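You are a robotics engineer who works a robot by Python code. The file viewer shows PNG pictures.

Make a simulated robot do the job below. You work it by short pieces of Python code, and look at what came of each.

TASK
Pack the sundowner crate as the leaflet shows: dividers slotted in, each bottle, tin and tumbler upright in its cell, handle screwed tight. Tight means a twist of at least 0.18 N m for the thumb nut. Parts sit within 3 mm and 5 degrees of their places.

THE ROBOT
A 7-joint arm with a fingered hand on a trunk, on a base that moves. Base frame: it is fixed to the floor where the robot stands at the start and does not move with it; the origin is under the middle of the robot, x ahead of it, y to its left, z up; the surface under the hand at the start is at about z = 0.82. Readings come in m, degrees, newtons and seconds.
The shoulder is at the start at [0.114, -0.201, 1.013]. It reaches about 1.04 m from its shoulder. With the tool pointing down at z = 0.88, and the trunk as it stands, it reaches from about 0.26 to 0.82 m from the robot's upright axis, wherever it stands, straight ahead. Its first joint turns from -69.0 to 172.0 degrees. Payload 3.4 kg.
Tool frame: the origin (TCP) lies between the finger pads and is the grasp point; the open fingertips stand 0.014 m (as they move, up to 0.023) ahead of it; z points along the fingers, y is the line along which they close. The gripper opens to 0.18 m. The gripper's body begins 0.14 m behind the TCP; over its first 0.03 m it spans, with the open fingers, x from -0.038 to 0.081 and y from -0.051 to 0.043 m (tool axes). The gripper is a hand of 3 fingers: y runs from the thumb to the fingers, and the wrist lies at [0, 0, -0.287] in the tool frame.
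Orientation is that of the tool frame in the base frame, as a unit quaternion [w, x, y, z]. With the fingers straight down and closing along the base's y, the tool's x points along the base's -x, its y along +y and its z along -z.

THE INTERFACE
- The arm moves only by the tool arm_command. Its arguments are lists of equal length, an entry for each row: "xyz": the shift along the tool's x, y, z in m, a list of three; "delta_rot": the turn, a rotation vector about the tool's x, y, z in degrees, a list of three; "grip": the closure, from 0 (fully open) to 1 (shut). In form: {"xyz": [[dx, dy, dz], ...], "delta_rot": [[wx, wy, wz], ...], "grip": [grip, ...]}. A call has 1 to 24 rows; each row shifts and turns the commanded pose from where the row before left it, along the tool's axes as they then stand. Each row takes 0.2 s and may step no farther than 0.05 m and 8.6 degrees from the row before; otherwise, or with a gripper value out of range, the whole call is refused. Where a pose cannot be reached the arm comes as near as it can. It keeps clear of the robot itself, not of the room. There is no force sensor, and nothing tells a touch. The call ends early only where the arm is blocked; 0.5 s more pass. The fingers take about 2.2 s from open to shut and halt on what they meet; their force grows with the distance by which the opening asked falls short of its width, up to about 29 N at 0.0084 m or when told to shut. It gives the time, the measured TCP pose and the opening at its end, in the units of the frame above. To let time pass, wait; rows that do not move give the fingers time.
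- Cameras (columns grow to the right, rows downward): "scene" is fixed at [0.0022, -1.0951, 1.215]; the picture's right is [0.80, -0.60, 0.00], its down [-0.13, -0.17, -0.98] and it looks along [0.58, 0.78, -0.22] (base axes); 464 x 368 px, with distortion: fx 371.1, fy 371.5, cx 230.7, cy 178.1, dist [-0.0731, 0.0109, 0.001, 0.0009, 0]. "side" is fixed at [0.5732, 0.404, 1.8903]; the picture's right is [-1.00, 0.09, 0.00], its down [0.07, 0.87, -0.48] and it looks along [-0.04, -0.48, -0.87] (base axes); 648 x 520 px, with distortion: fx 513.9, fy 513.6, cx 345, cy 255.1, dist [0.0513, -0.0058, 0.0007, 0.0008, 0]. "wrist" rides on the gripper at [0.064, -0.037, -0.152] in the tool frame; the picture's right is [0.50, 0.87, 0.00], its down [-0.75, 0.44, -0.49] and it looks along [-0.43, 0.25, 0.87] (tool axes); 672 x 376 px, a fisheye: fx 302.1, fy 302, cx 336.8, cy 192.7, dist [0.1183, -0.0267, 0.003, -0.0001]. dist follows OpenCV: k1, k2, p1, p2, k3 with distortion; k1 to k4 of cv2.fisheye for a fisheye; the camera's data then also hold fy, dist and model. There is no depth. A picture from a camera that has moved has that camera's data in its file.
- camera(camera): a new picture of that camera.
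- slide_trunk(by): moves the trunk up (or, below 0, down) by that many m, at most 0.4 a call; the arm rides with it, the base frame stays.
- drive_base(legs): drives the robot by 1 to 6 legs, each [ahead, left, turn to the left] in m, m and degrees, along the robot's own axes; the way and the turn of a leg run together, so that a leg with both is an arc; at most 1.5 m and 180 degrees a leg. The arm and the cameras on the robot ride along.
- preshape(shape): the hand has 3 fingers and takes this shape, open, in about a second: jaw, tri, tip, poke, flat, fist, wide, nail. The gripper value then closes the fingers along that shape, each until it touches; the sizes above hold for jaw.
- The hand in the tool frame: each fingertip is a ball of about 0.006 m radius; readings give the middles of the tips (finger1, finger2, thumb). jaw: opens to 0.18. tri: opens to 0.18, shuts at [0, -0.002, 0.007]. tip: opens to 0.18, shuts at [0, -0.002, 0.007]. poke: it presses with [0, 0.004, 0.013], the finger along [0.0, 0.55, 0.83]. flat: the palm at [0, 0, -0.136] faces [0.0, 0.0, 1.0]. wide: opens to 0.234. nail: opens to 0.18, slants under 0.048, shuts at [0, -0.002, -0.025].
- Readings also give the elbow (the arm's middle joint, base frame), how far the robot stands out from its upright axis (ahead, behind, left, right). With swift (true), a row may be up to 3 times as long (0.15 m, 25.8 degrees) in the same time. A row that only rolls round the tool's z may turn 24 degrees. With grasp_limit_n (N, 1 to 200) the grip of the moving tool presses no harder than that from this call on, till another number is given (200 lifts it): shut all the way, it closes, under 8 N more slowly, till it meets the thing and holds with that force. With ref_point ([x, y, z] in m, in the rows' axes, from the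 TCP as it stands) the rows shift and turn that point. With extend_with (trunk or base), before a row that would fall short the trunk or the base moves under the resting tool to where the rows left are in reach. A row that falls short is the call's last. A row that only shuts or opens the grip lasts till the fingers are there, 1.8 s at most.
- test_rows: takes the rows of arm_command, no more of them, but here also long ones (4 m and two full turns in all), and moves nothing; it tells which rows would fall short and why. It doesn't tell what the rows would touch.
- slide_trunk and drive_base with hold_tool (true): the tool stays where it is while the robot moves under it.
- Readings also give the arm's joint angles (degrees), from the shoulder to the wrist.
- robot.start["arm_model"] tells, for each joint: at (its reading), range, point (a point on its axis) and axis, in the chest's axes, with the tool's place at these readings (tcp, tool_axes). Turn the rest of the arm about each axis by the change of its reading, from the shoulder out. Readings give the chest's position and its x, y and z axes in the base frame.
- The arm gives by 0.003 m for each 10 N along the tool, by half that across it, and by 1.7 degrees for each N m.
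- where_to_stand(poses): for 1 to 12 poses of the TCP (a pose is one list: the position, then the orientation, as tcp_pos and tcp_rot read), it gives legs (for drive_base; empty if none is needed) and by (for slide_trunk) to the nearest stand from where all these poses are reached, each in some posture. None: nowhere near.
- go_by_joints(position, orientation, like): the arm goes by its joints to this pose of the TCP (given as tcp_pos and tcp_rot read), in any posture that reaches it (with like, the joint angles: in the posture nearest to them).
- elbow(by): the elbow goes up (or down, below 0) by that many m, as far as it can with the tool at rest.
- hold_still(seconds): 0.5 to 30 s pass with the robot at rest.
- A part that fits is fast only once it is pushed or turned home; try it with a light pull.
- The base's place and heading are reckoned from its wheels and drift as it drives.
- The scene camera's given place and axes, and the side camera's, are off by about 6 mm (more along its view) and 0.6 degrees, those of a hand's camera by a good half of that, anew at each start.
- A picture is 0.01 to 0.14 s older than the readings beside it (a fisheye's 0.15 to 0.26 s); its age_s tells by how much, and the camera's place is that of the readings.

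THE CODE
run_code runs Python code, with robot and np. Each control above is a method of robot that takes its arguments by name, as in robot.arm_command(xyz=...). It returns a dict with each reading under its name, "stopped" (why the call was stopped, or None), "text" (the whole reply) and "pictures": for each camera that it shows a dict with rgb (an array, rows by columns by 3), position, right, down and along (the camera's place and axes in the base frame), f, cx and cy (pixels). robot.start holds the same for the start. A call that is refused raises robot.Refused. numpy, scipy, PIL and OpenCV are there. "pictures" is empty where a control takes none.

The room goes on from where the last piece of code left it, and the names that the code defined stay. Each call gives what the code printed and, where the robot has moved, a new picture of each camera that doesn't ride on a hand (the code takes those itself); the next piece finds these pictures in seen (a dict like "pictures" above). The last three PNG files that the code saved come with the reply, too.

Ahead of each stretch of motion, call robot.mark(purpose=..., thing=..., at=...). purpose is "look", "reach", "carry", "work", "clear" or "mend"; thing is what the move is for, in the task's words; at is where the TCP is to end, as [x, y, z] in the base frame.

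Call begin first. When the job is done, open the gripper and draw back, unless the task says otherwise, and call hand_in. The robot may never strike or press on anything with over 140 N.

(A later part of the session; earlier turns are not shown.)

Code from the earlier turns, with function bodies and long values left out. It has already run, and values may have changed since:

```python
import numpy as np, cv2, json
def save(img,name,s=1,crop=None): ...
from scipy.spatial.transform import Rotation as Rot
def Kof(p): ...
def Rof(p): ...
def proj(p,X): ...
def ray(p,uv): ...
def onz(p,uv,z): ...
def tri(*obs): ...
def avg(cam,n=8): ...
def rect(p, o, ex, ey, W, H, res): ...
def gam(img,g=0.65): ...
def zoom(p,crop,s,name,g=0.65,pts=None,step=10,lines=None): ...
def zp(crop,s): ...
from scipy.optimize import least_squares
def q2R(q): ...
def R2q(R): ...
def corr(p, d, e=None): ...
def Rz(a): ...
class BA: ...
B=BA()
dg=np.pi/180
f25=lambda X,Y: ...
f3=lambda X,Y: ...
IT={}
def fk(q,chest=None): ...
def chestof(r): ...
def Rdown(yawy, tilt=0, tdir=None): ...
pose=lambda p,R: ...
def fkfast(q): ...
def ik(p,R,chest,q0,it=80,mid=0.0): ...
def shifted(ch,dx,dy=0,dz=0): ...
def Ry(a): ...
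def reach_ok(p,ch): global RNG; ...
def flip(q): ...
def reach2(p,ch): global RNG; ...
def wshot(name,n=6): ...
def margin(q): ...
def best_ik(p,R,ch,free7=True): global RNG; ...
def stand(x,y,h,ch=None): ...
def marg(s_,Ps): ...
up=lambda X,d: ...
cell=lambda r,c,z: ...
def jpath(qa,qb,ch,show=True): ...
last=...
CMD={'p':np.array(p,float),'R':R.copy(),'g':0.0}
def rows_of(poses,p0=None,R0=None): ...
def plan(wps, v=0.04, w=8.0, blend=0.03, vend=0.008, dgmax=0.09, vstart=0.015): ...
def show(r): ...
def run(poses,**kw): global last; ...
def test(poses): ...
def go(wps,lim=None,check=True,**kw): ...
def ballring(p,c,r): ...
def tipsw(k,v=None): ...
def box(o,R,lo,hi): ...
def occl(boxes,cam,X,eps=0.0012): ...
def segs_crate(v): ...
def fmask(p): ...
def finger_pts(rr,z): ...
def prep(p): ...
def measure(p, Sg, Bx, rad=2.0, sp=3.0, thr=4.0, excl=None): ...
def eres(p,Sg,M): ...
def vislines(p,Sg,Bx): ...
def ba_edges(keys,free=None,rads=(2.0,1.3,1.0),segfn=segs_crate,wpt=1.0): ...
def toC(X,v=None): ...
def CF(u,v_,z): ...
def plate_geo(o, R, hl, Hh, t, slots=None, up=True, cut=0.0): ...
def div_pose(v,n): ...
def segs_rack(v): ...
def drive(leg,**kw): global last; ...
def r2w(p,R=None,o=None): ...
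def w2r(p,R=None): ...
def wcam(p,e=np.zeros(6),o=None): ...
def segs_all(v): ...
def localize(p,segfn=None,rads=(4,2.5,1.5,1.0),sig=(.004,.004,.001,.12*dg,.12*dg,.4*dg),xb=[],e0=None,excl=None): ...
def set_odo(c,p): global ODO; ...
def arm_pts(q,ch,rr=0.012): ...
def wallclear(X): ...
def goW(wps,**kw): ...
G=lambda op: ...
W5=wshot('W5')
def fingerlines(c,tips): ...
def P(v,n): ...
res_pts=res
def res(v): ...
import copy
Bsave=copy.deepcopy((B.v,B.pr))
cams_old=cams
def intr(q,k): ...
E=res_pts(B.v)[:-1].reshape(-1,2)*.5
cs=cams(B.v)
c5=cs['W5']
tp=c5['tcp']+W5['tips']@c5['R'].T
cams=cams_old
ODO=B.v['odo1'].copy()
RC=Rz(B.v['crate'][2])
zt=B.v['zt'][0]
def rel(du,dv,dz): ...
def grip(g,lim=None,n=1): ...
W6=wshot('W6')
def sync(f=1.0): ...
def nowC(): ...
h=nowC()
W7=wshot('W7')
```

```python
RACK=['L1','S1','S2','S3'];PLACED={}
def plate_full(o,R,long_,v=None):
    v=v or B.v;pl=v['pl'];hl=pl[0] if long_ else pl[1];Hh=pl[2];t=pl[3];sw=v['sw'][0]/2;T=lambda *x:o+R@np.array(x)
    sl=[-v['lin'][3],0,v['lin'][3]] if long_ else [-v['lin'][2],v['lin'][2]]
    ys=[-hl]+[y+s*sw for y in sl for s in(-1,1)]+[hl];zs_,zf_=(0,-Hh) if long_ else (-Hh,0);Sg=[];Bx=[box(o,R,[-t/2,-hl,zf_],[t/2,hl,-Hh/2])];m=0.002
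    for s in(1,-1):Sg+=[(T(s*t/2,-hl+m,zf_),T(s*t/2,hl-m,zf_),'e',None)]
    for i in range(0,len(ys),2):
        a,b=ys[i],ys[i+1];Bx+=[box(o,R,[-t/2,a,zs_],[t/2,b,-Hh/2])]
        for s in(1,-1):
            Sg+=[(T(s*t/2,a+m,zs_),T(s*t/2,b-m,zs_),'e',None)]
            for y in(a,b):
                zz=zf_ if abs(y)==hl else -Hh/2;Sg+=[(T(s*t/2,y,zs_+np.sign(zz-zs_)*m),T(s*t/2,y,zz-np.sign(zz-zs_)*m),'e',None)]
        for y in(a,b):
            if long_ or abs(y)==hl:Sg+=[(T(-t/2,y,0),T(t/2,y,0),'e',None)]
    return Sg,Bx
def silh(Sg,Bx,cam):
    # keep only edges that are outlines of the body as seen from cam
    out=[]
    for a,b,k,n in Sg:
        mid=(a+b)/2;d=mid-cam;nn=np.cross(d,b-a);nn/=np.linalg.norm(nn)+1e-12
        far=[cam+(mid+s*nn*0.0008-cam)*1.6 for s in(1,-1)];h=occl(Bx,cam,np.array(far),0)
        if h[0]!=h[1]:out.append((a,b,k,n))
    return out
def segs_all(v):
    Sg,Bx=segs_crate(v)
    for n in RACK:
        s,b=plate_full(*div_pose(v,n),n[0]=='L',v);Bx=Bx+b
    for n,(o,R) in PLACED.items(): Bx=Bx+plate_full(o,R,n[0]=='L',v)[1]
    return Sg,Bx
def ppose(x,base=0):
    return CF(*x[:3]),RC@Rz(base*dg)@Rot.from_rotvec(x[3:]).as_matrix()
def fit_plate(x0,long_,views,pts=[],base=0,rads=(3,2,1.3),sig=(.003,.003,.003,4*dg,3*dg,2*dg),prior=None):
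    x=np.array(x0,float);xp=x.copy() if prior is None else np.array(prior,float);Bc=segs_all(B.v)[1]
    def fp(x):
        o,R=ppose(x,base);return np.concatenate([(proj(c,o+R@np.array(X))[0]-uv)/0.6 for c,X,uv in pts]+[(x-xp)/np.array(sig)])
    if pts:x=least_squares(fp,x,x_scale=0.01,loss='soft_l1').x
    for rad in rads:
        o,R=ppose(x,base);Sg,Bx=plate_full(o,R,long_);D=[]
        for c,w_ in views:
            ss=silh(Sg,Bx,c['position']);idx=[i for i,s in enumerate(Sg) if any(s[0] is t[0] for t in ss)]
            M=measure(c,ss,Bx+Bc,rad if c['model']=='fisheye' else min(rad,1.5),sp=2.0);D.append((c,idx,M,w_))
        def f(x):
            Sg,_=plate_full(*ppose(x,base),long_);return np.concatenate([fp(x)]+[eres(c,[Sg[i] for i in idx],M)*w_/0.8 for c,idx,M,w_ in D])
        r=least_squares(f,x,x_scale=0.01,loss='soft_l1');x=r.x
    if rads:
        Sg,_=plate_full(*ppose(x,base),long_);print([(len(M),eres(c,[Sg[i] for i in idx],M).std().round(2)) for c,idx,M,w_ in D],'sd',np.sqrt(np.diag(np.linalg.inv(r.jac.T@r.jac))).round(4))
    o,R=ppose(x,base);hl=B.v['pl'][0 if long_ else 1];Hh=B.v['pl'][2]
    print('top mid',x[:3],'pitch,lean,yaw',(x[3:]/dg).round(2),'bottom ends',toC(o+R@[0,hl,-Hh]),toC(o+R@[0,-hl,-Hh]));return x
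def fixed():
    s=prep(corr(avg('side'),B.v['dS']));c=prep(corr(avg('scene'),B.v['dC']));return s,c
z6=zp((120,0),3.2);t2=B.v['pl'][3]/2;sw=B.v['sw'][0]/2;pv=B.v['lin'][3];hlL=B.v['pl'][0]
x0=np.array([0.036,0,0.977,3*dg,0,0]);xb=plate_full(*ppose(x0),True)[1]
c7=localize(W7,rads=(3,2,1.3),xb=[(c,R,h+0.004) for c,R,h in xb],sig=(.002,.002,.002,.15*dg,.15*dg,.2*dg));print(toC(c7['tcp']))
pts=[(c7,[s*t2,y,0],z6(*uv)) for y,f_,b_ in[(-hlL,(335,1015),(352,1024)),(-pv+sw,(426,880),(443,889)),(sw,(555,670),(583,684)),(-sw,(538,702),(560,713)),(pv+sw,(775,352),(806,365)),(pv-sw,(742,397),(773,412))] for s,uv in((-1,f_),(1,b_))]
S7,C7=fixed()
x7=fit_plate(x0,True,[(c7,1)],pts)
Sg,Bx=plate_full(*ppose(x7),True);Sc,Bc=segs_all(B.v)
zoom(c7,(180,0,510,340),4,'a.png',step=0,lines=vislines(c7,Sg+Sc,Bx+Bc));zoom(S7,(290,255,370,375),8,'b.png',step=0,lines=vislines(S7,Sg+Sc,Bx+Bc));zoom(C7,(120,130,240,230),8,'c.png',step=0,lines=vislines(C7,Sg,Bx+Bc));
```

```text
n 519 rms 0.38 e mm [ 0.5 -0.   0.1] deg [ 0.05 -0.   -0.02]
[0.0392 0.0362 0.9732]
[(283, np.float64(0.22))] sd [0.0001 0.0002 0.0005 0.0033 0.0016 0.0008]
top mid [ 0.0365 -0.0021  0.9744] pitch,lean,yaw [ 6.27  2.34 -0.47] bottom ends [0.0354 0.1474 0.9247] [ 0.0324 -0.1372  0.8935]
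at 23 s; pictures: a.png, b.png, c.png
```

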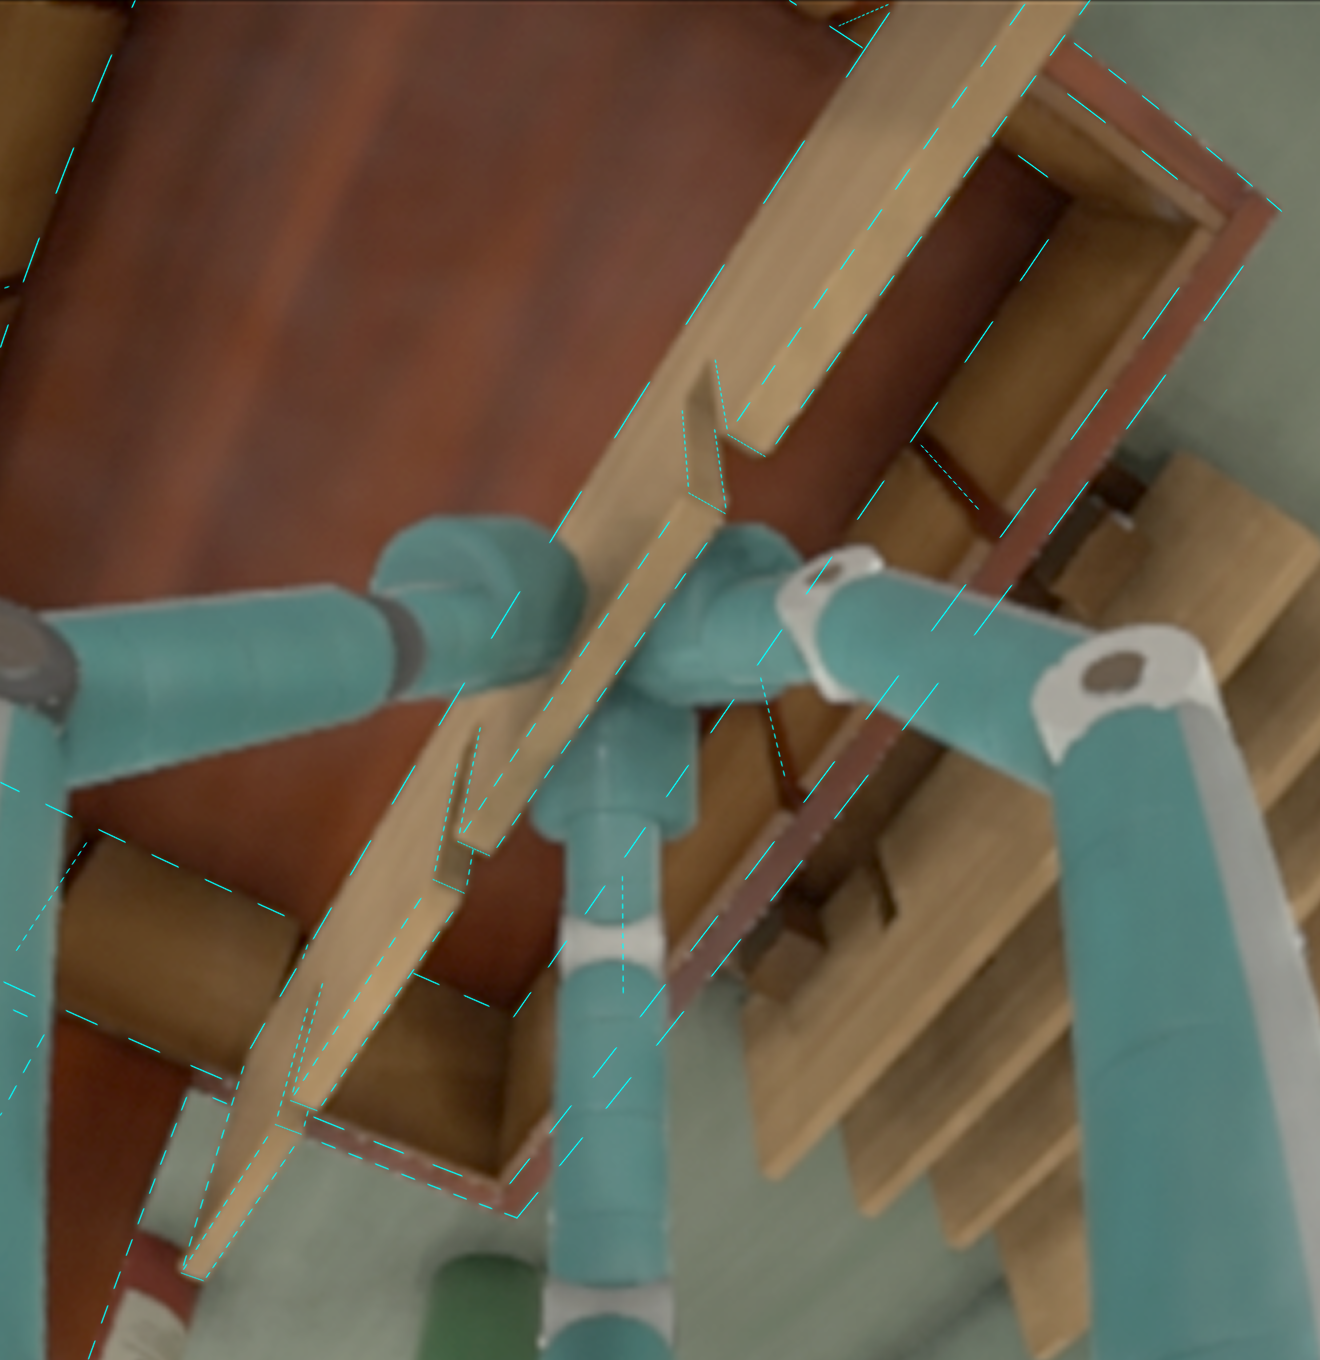

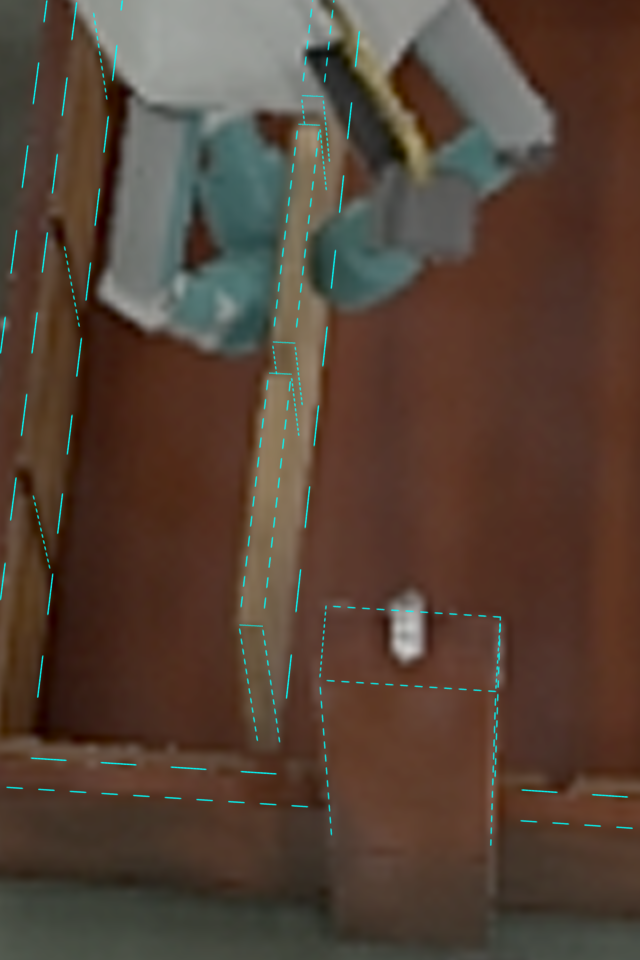

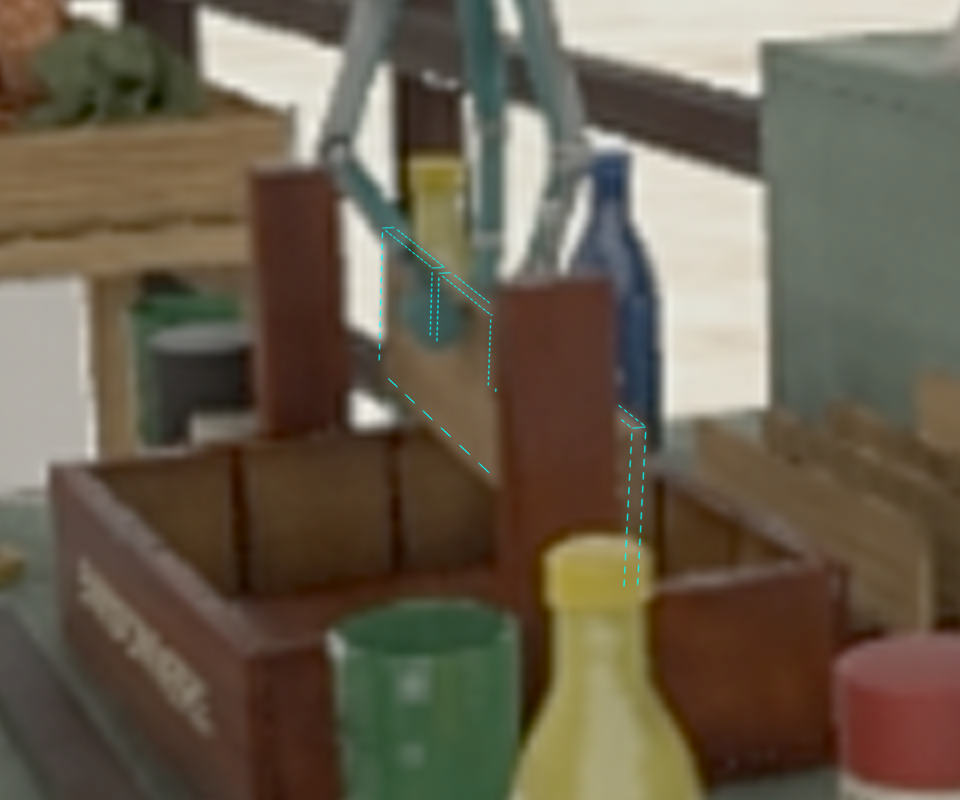

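```python
RIM=zt+B.v['dim'][2];HP=B.v['pl'][2];FLOOR=zt+B.v['inn'][2]
def move_obj(c,o,R,o2,R2):
    # hand pose (as commanded) that takes the held thing from (o,R) to (o2,R2)
    D=R2@R.T;dp=o2+D@(c['tcp']-o)-c['tcp'];Z=Rz(-ODO[2]);return CMD['p']+Z@dp,Z@D@Z.T@CMD['R']
xt=np.array([B.v['lin'][2],0,RIM+HP+0.004,0,0,0])
p_,R_=move_obj(c7,*ppose(x7),*ppose(xt));print(p_-CMD['p'])
go([(p_,R_)],w=2.5,v=0.006,vstart=0.005,vend=0.004)
W8=wshot('W8');xb=plate_full(*ppose(xt),True)[1]
SIG=(.002,.002,.002,.15*dg,.15*dg,.2*dg)
c8=localize(W8,rads=(3,2,1.3),xb=[(c,R,h+0.004) for c,R,h in xb],sig=SIG);print(toC(c8['tcp']))
x8=fit_plate(xt,True,[(c8,1)],rads=(5,3,2,1.3))
Sg,Bx=plate_full(*ppose(x8),True);Sc,Bc=segs_all(B.v)
zoom(c8,(180,0,510,340),4,'a.png',step=0,lines=vislines(c8,Sg+Sc,Bx+Bc));
```

```text
[-0.0006  0.0019 -0.0099]
t 24.5 tcp [0.5799, -0.0376, 0.9613] err mm [ 1.1 -2.2 -0.8] deg [-0.07 -0.08  0.19] open 0.0066 q [116.6, 28.2, -113.2, 108.3, -76.8, 79.2, -97.6] stopped None
n 515 rms 0.45 e mm [-0.5  0.8  1.1] deg [ 0.54  0.28 -0.14]
[0.0385 0.0378 0.9624]
[(283, np.float64(0.27))] sd [0.0002 0.0004 0.0007 0.0048 0.002  0.0012]
top mid [0.0363 0.0004 0.9683] pitch,lean,yaw [ 0.63  0.48 -0.31] bottom ends [0.0365 0.1443 0.9041] [ 0.0349 -0.1421  0.901 ]
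at 24 s; pictures: scene, side, a.png
```

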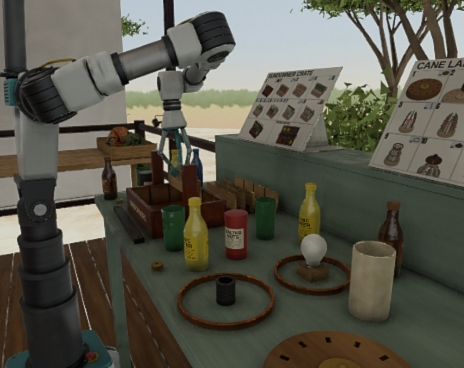

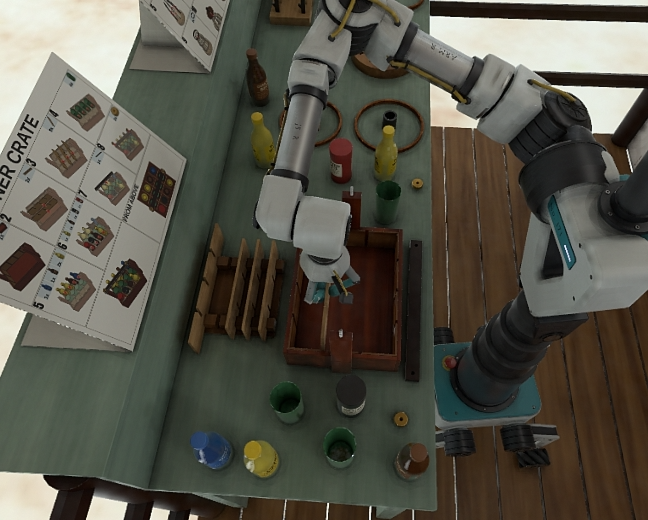

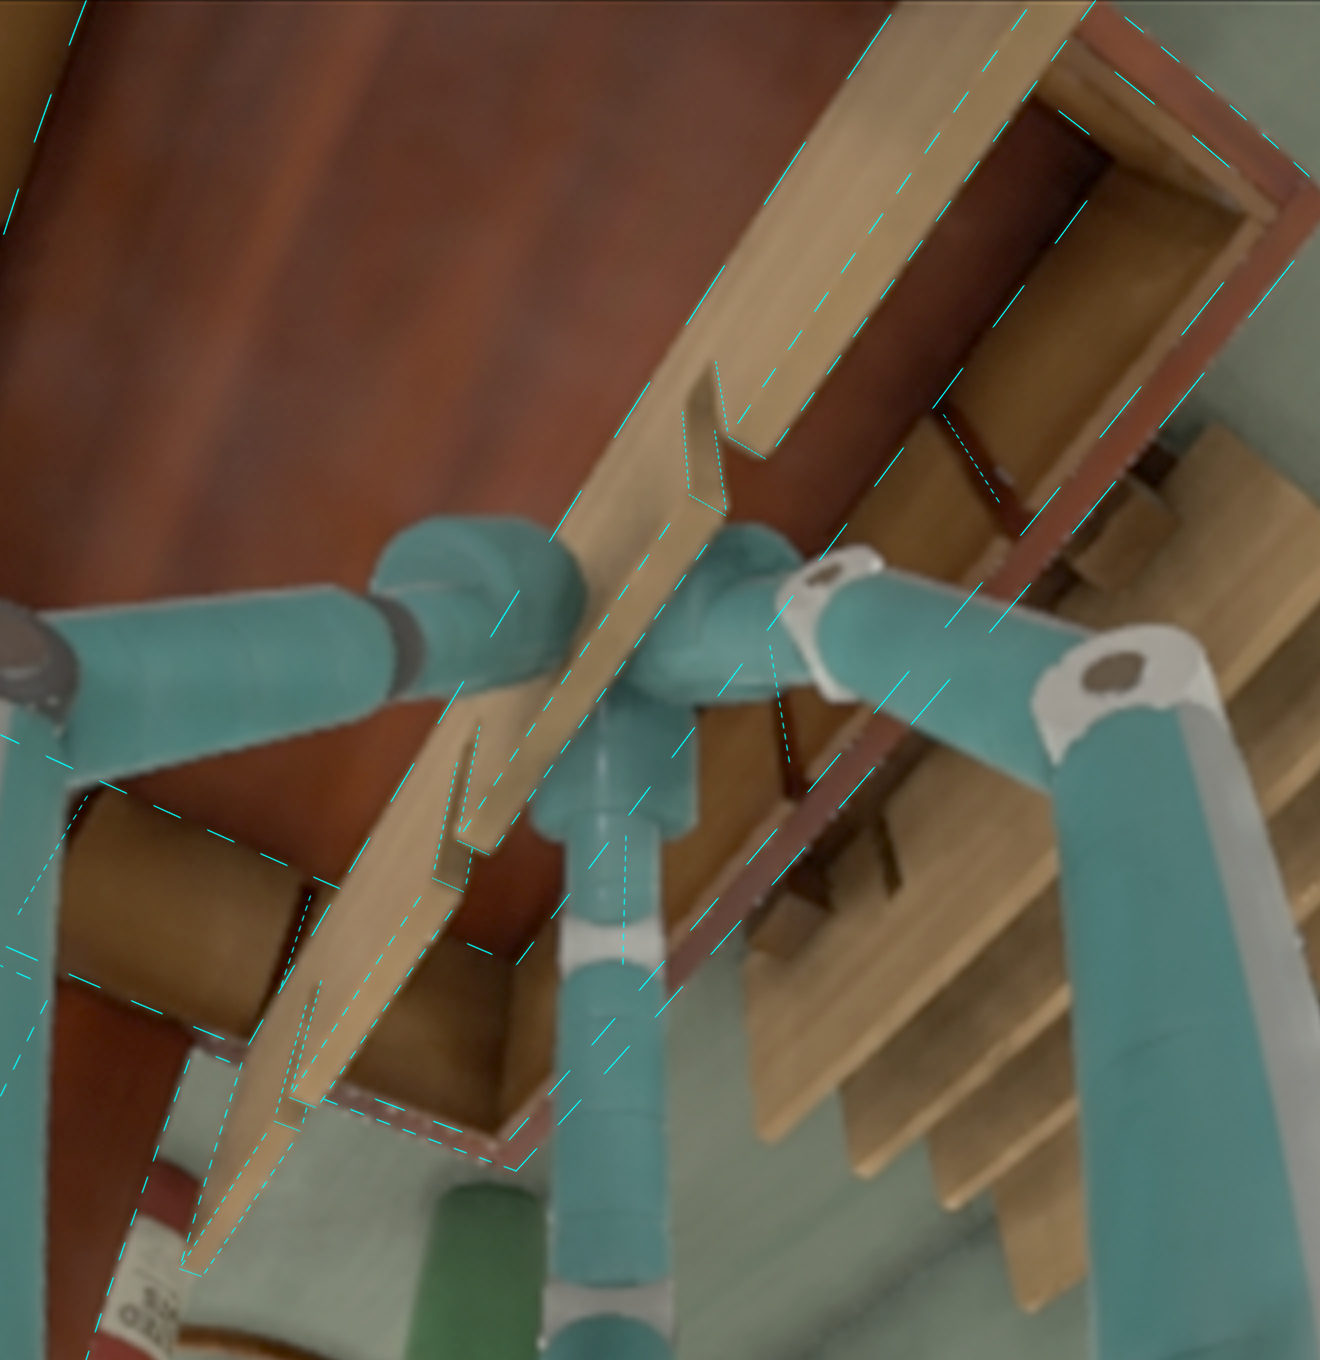

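```python
xa=x8.copy();xa[3]-=0.2*dg
p1,R1=move_obj(c8,*ppose(x8),*ppose([xt[0],0,RIM+HP+0.002,0.2*dg,0,0]))
p2=p1-[0,0,0.011]
go([(p1,R1,None,0.003),(p2,None,None,0.004)],w=2,vstart=0.003,vend=0.003,blend=0.0,check=False)
def look_plate(name,xg,long_,base=0,rads=(5,3,2,1.3),pic=True,crop=(180,0,510,340),s=4):
    Wn=wshot(name);xb=plate_full(*ppose(xg,base),long_)[1]
    c=localize(Wn,rads=(3,2,1.3),xb=[(c,R,h+0.004) for c,R,h in xb],sig=SIG);print('tcp',toC(c['tcp']))
    x=fit_plate(xg,long_,[(c,1)],rads=rads,base=base)
    Sg,Bx=plate_full(*ppose(x,base),long_);Sc,Bc=segs_all(B.v)
    if pic:zoom(c,crop,s,'a.png',step=0,lines=vislines(c,Sg+Sc,Bx+Bc))
    return c,x
c9,x9=look_plate('W9',[xt[0],0,RIM+HP-0.009,0,0,0],True)
S9,C9=fixed();zoom(S9,(290,310,370,375),10,'b.png',step=0);
```

```text
t 25.6 tcp [0.5776, -0.0352, 0.95] err mm [-0.7  0.5  1. ] deg [0.   0.13 0.3 ] open 0.0066 q [115.7, 27.5, -113.7, 108.6, -78.1, 78.6, -97.0] stopped None
n 542 rms 0.42 e mm [0.5 0.8 0.4] deg [-0.02 -0.01 -0.05]
tcp [0.0368 0.04   0.9504]
[(285, np.float64(0.25))] sd [0.0002 0.0004 0.0006 0.0044 0.0019 0.0011]
top mid [0.0356 0.0024 0.9586] pitch,lean,yaw [-2.11  0.14 -0.01] bottom ends [0.0354 0.1431 0.8877] [ 0.0354 -0.1431  0.8982]
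at 26 s; pictures: scene, side, a.png, b.png
```

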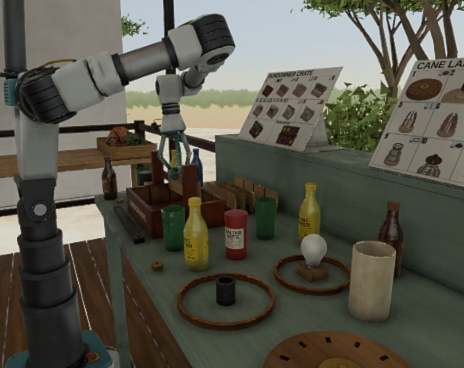

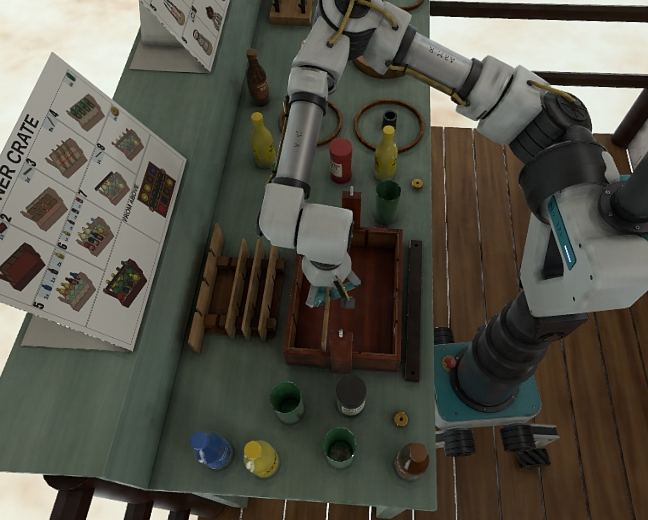

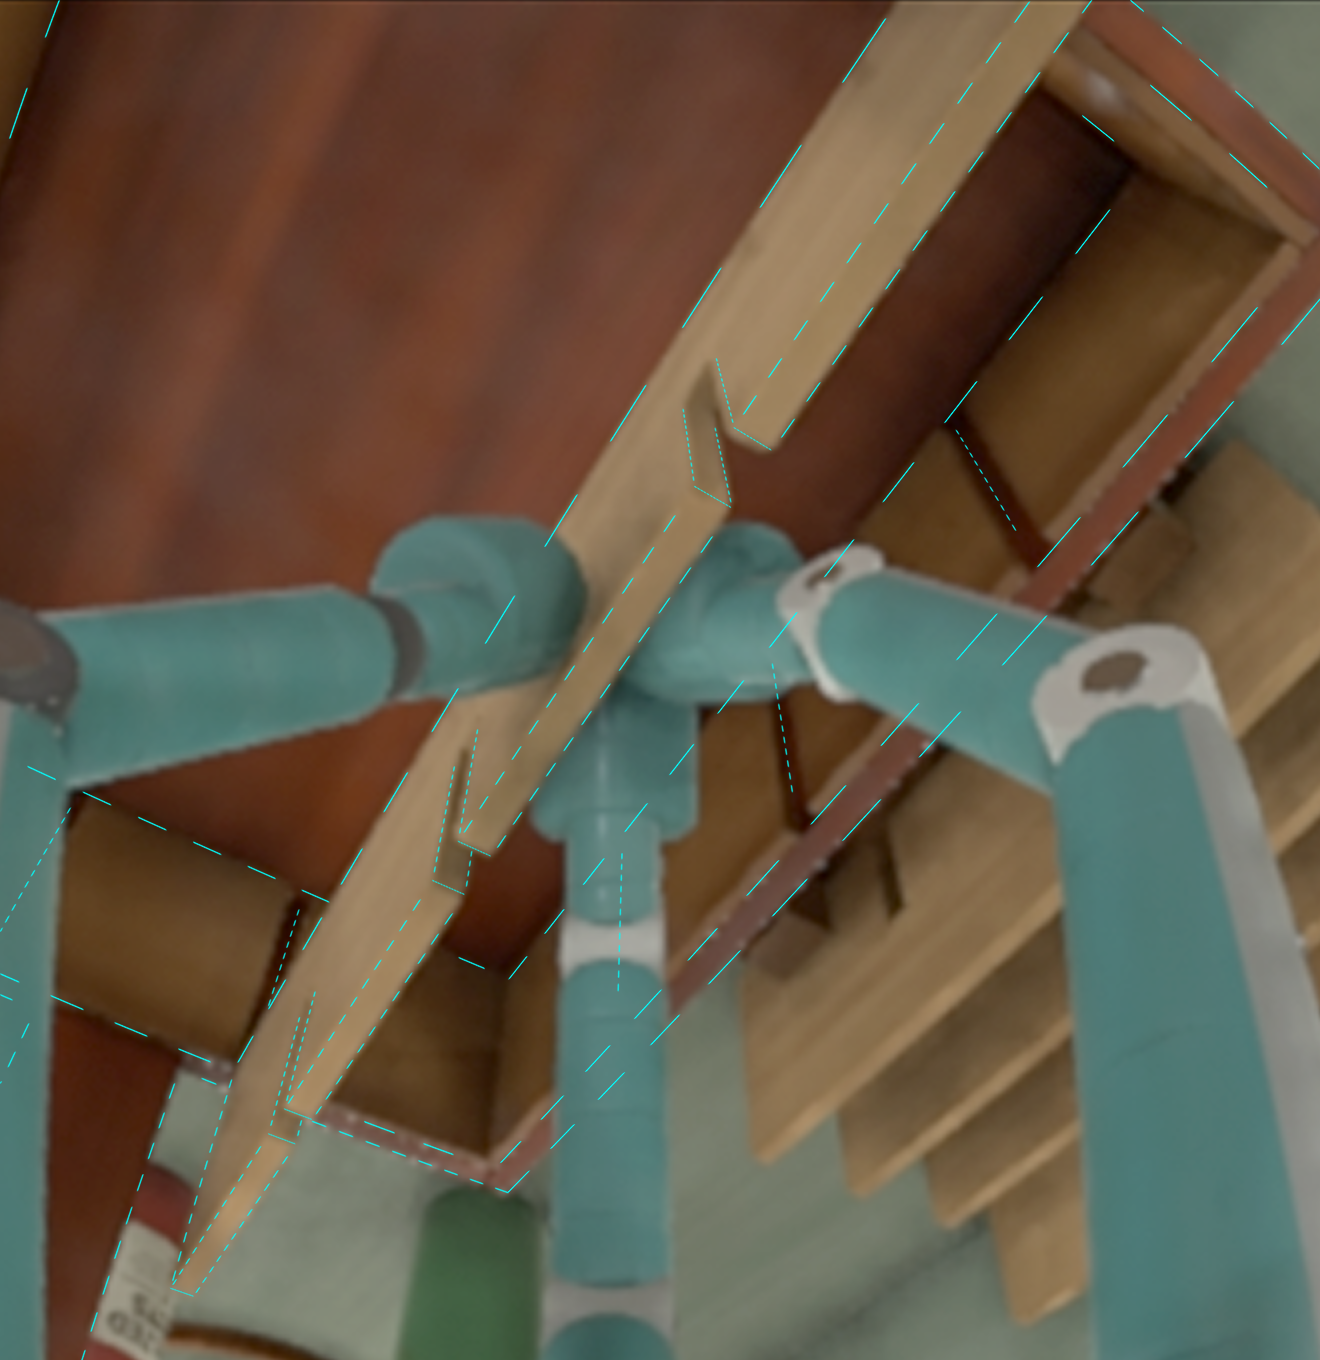

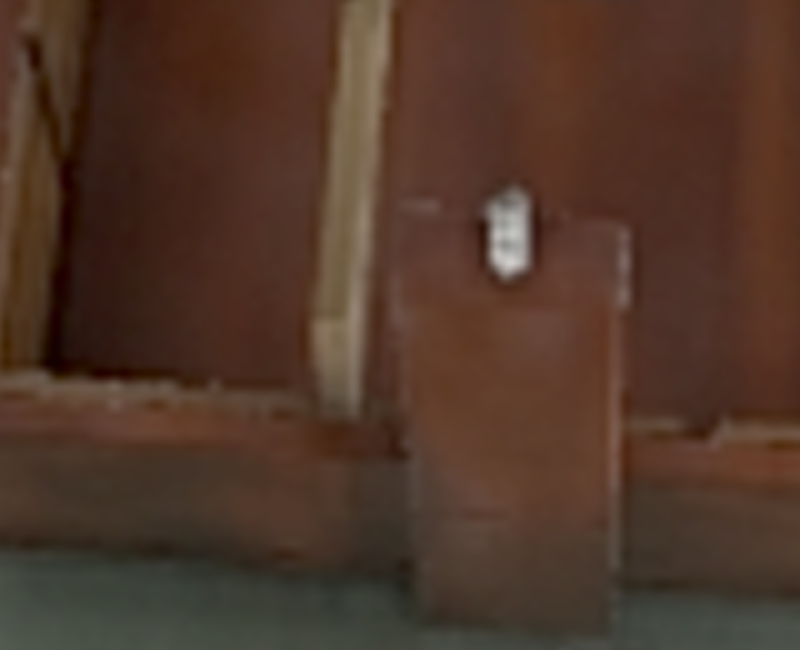

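```python
def slotlines(u,sv,w=0.0035):
    li=B.v['inn'][1];return [[CF(u-w,sv*li,FLOOR),CF(u-w,sv*li,RIM),CF(u-w,sv*(li+.004),RIM),CF(u+w,sv*(li+.004),RIM),CF(u+w,sv*li,RIM),CF(u+w,sv*li,FLOOR)]]
a=zoom(c9,(215,215,285,295),10,'a.png',step=0);b=zoom(c9,(215,215,285,295),10,'a.png',step=0,lines=slotlines(0.0359,-1));save(np.hstack([a,b]),'a.png')
# slot edges seen in the earlier views, as cuts across the end walls
cs=cams(B.v);li=B.v['inn'][1];ims=[]
for k,c,sv in[('W3',cs['W3'],-1),('W4',cs['W4'],-1),('W0',cs['W0'],1),('S',cs['S'],-1),('W8',c8,-1),('W9',c9,-1)]:
    im=rect(c,CF(0.06,sv*li,RIM+0.01),-RC[:,0],[0,0,-1],0.12,0.04,0.00008);im=gam(im)
    for u in(0.0359,-0.0359):
        for w in(-0.0035,0.0035):x=int((0.06-u-w)/0.00008);cv2.line(im,(x,0),(x,150),(0,255,255),1)
    cv2.putText(im,k,(10,40),0,1,(255,255,0),2);ims.append(im[60:330])
save(np.vstack(ims),'b.png')
```

```text
at 26 s; pictures: a.png, b.png
```

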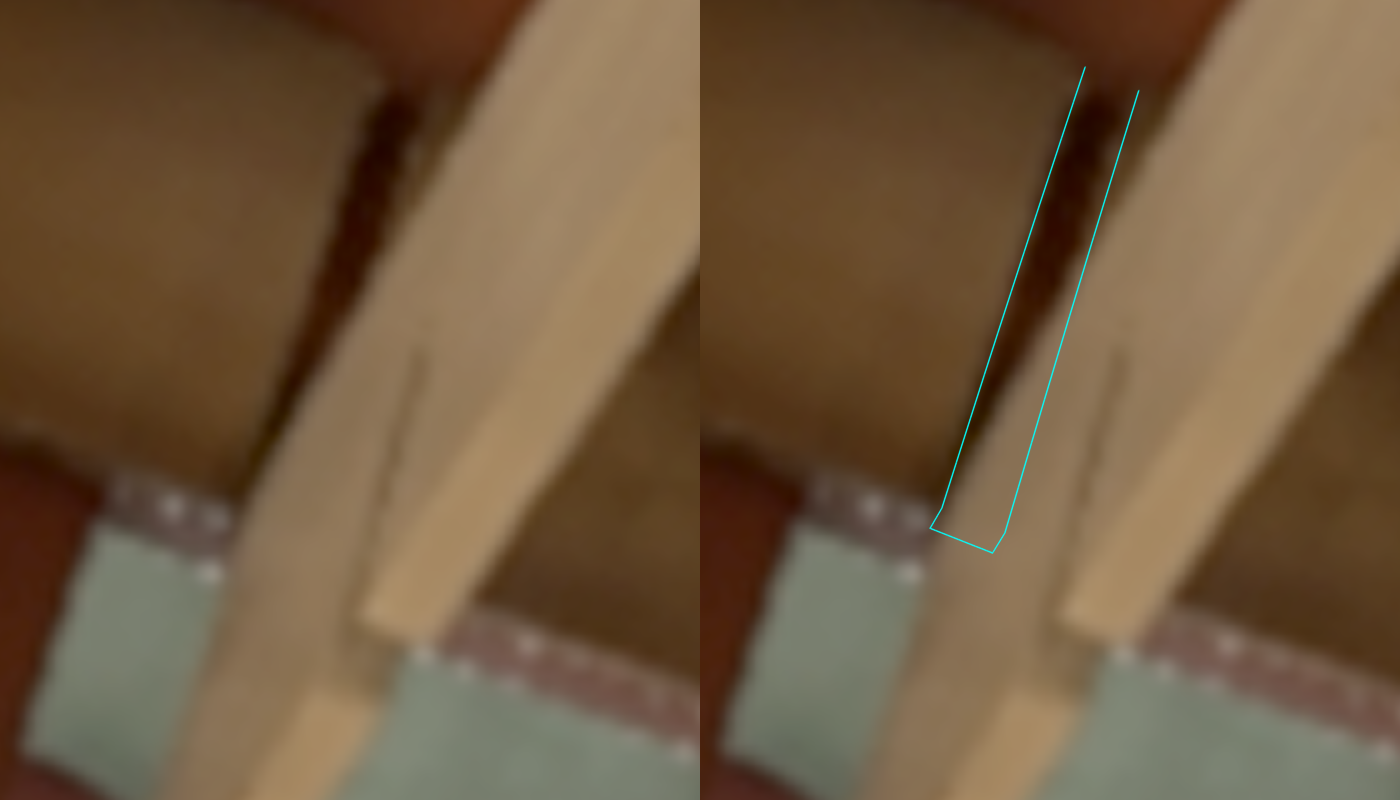

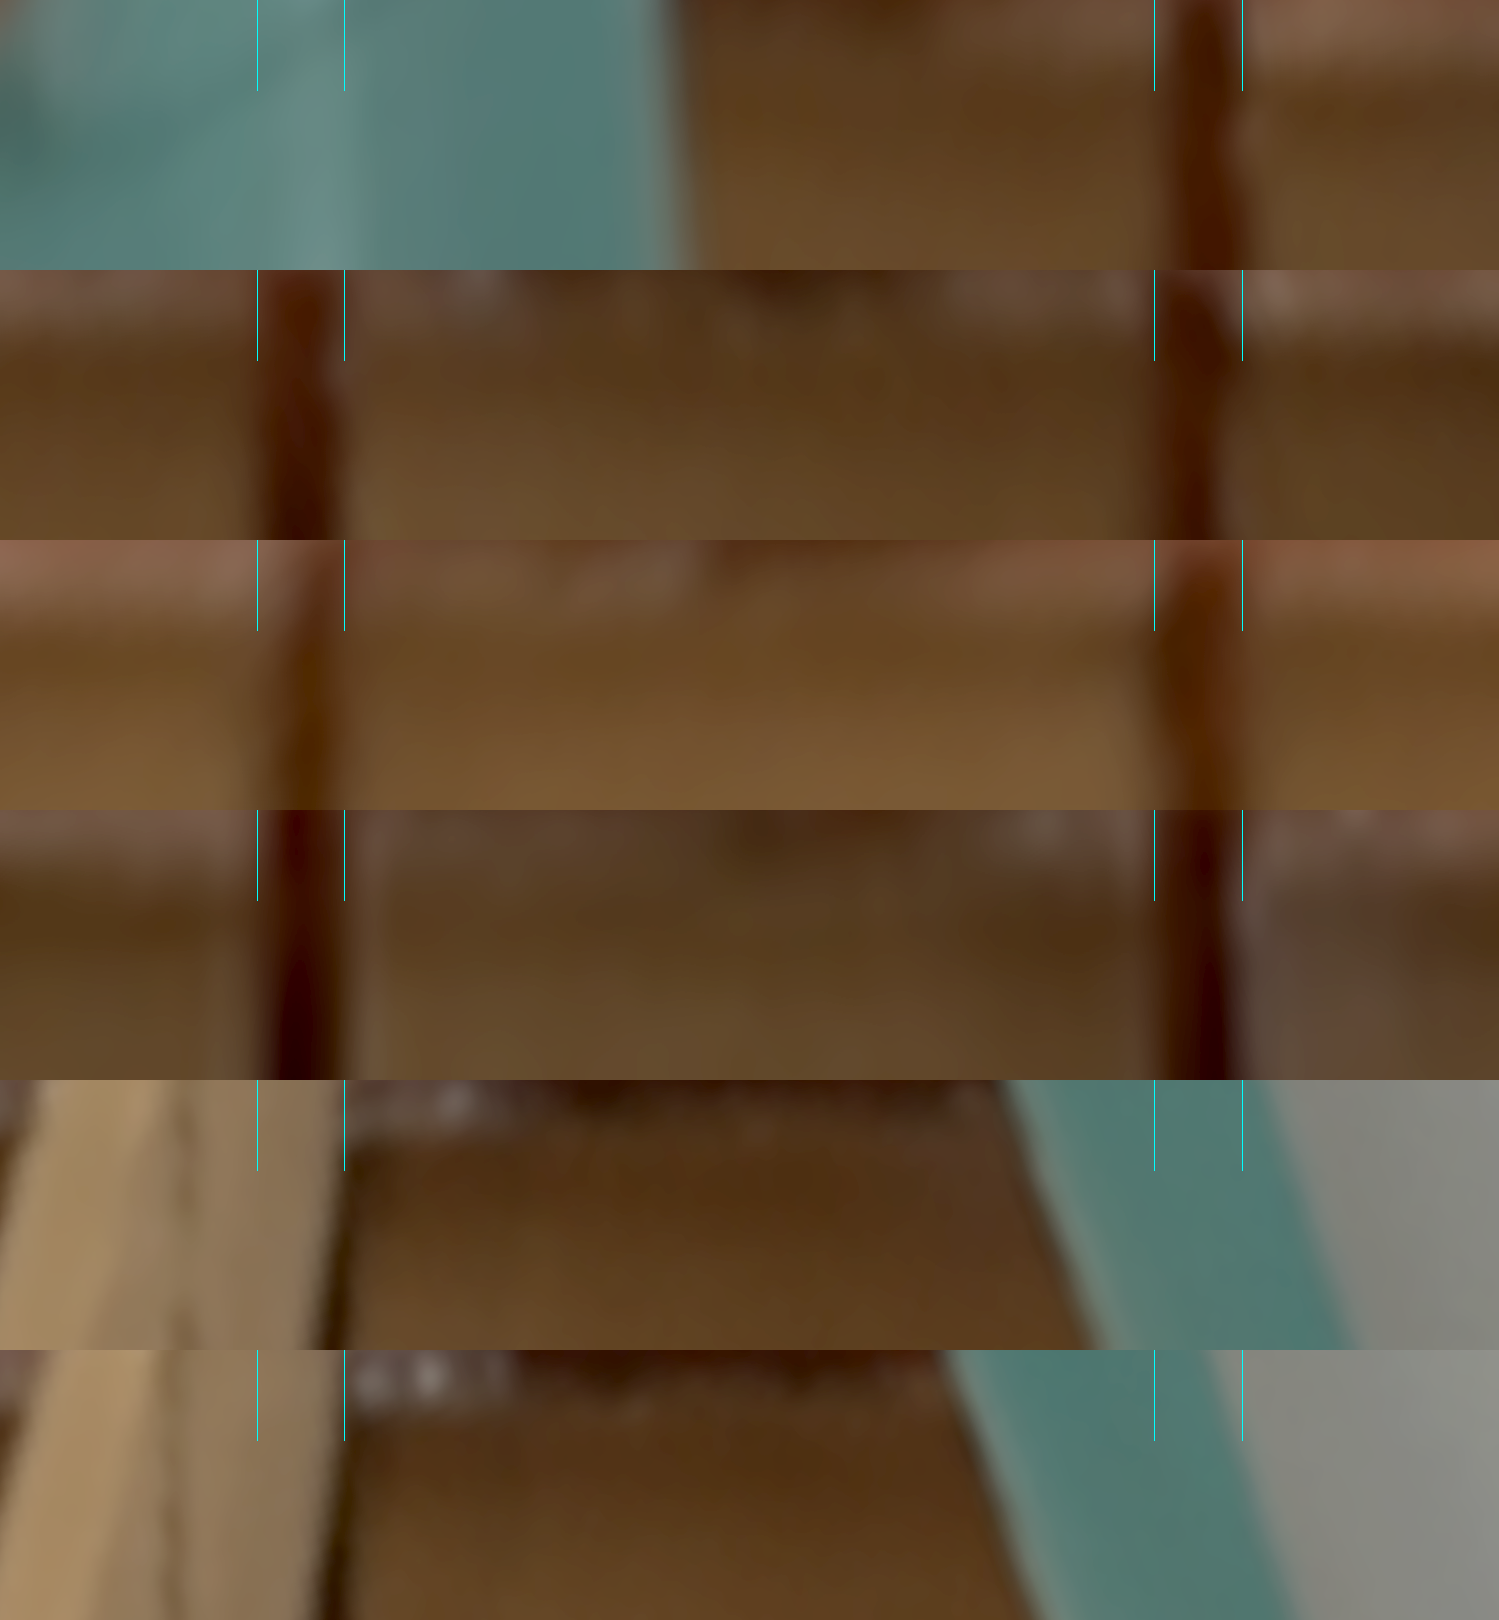

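```python
def rotC(axis,deg,R=None):
    a=Rz(-ODO[2])@RC@np.array(axis,float);return Rot.from_rotvec(a*deg*dg).as_matrix()@(CMD['R'] if R is None else R)
go([(rel(0.0011,-0.0005,-0.002),rotC([1,0,0],1.0))],v=0.0008,vstart=0.0008,vend=0.0008,check=False)
c9,x9=look_plate('W9',x9+[0.001,0,-0.002,0.5*dg,0,0],True)
```

```text
t 26.8 tcp [0.5801, -0.0361, 0.948] err mm [0.8 0.3 1. ] deg [ 0.05 -0.04  0.17] open 0.0067 q [115.4, 28.5, -113.6, 109.2, -78.8, 77.7, -97.0] stopped None
n 527 rms 0.44 e mm [ 0.9  0.3 -1.1] deg [-0.07 -0.06  0.03]
tcp [0.0398 0.039  0.9469]
[(286, np.float64(0.27))] sd [0.0002 0.0003 0.0006 0.0041 0.0019 0.0011]
top mid [0.0369 0.0038 0.9561] pitch,lean,yaw [-3.17  1.56  0.01] bottom ends [0.035  0.1431 0.8826] [ 0.0353 -0.1428  0.8984]
at 27 s; pictures: scene, side, a.png
```

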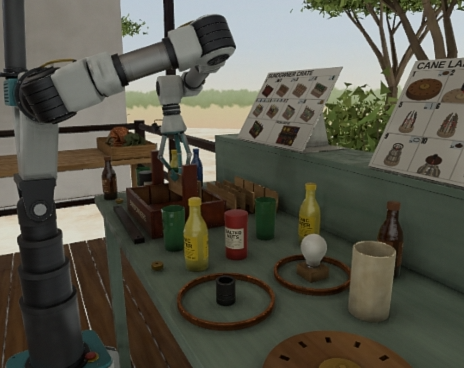

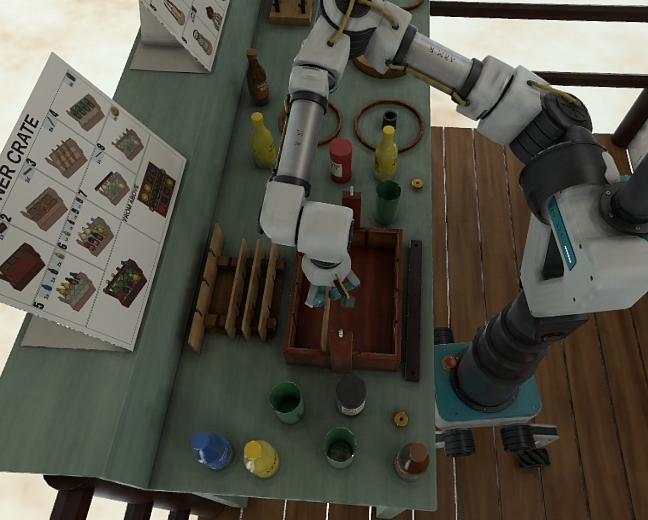

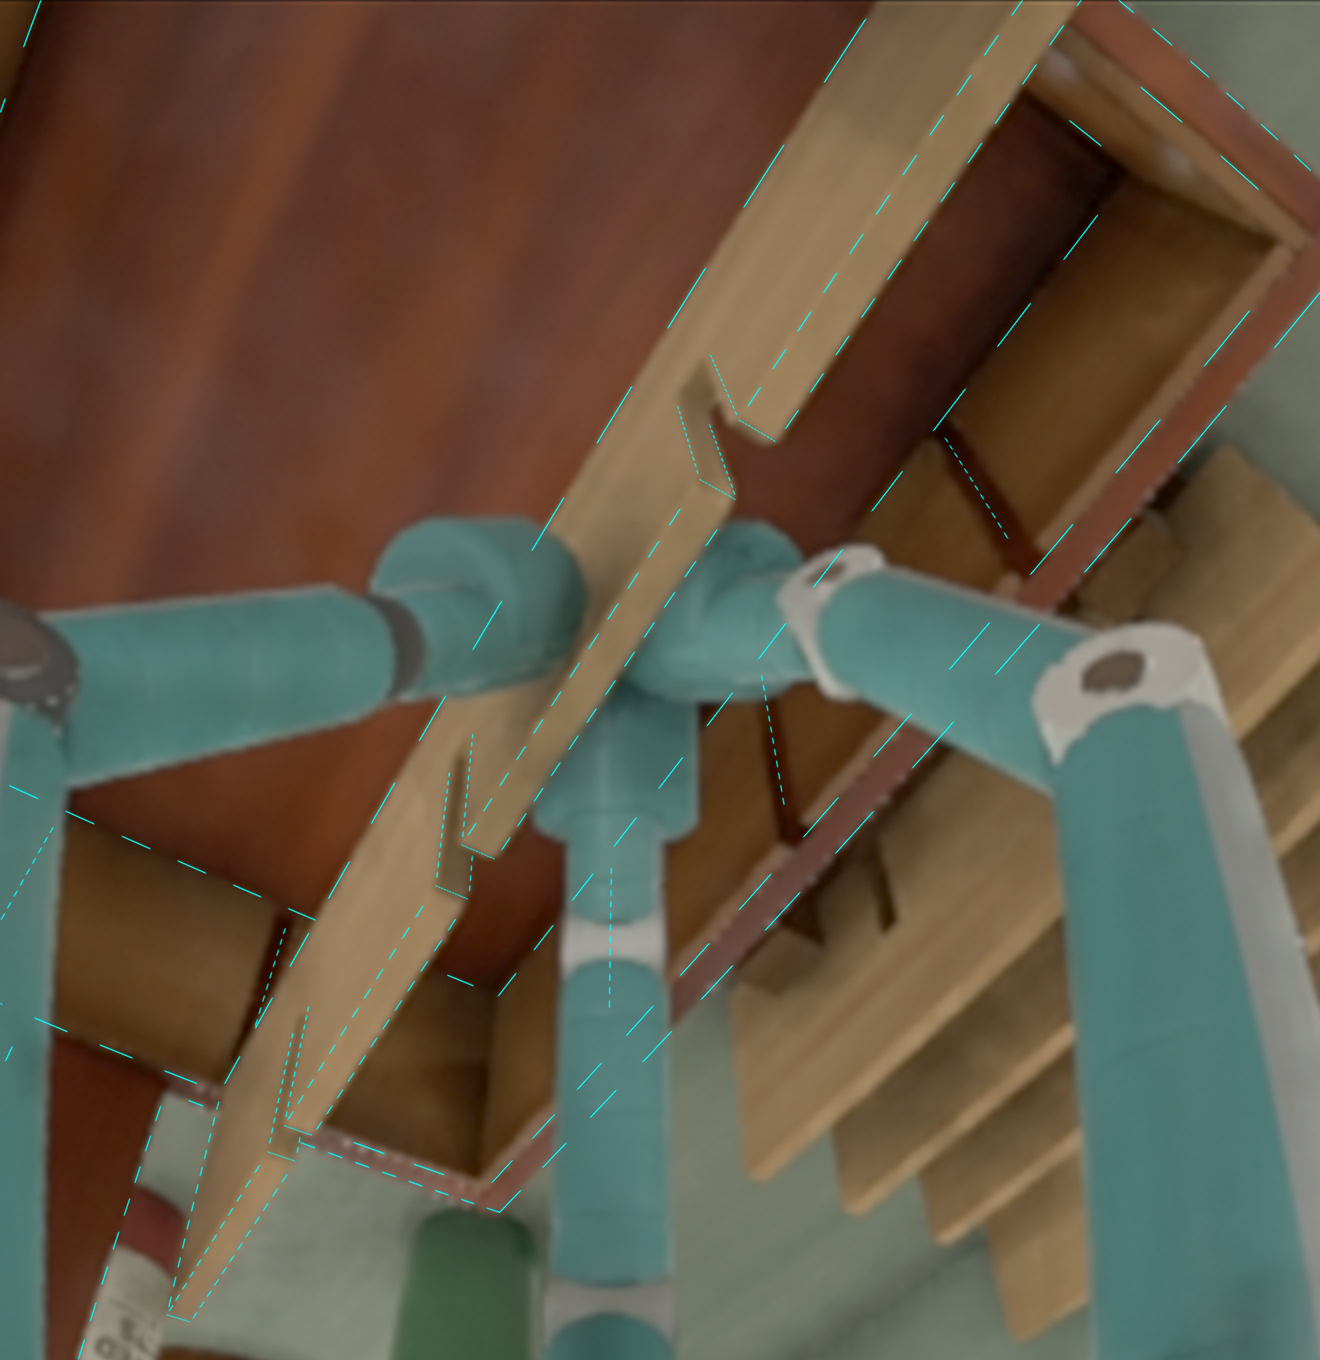

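```python
robot.mark(purpose='mend',thing='long divider',at=[float(a) for a in CF(0.0385,0.039,0.955)])
go([(rel(-0.0003,0,0.007),rotC([0,0,1],0.3,rotC([1,0,0],-1.0)))],v=0.003,vstart=0.003,vend=0.002,check=False)
c9,x9=look_plate('W9',x9+[-0.0005,-0.001,0.005,1*dg,-0.5*dg,0],True,crop=(200,200,320,340),s=7)
```

```text
t 27.8 tcp [0.5797, -0.0366, 0.9535] err mm [ 0.7 -0.3 -0.5] deg [ 0.15 -0.05 -0.08] open 0.0067 q [115.9, 27.9, -113.4, 108.7, -78.1, 78.9, -97.0] stopped None
n 517 rms 0.47 e mm [ 0.4  1.2 -0.5] deg [ 0.33 -0.13 -0.03]
tcp [0.039  0.0393 0.953 ]
[(283, np.float64(0.26))] sd [0.0002 0.0004 0.0006 0.0043 0.0019 0.0011]
top mid [0.0358 0.0025 0.9597] pitch,lean,yaw [-1.96  0.59  0.02] bottom ends [0.0351 0.1434 0.8891] [ 0.0352 -0.1428  0.8989]
at 28 s; pictures: scene, side, a.png
```

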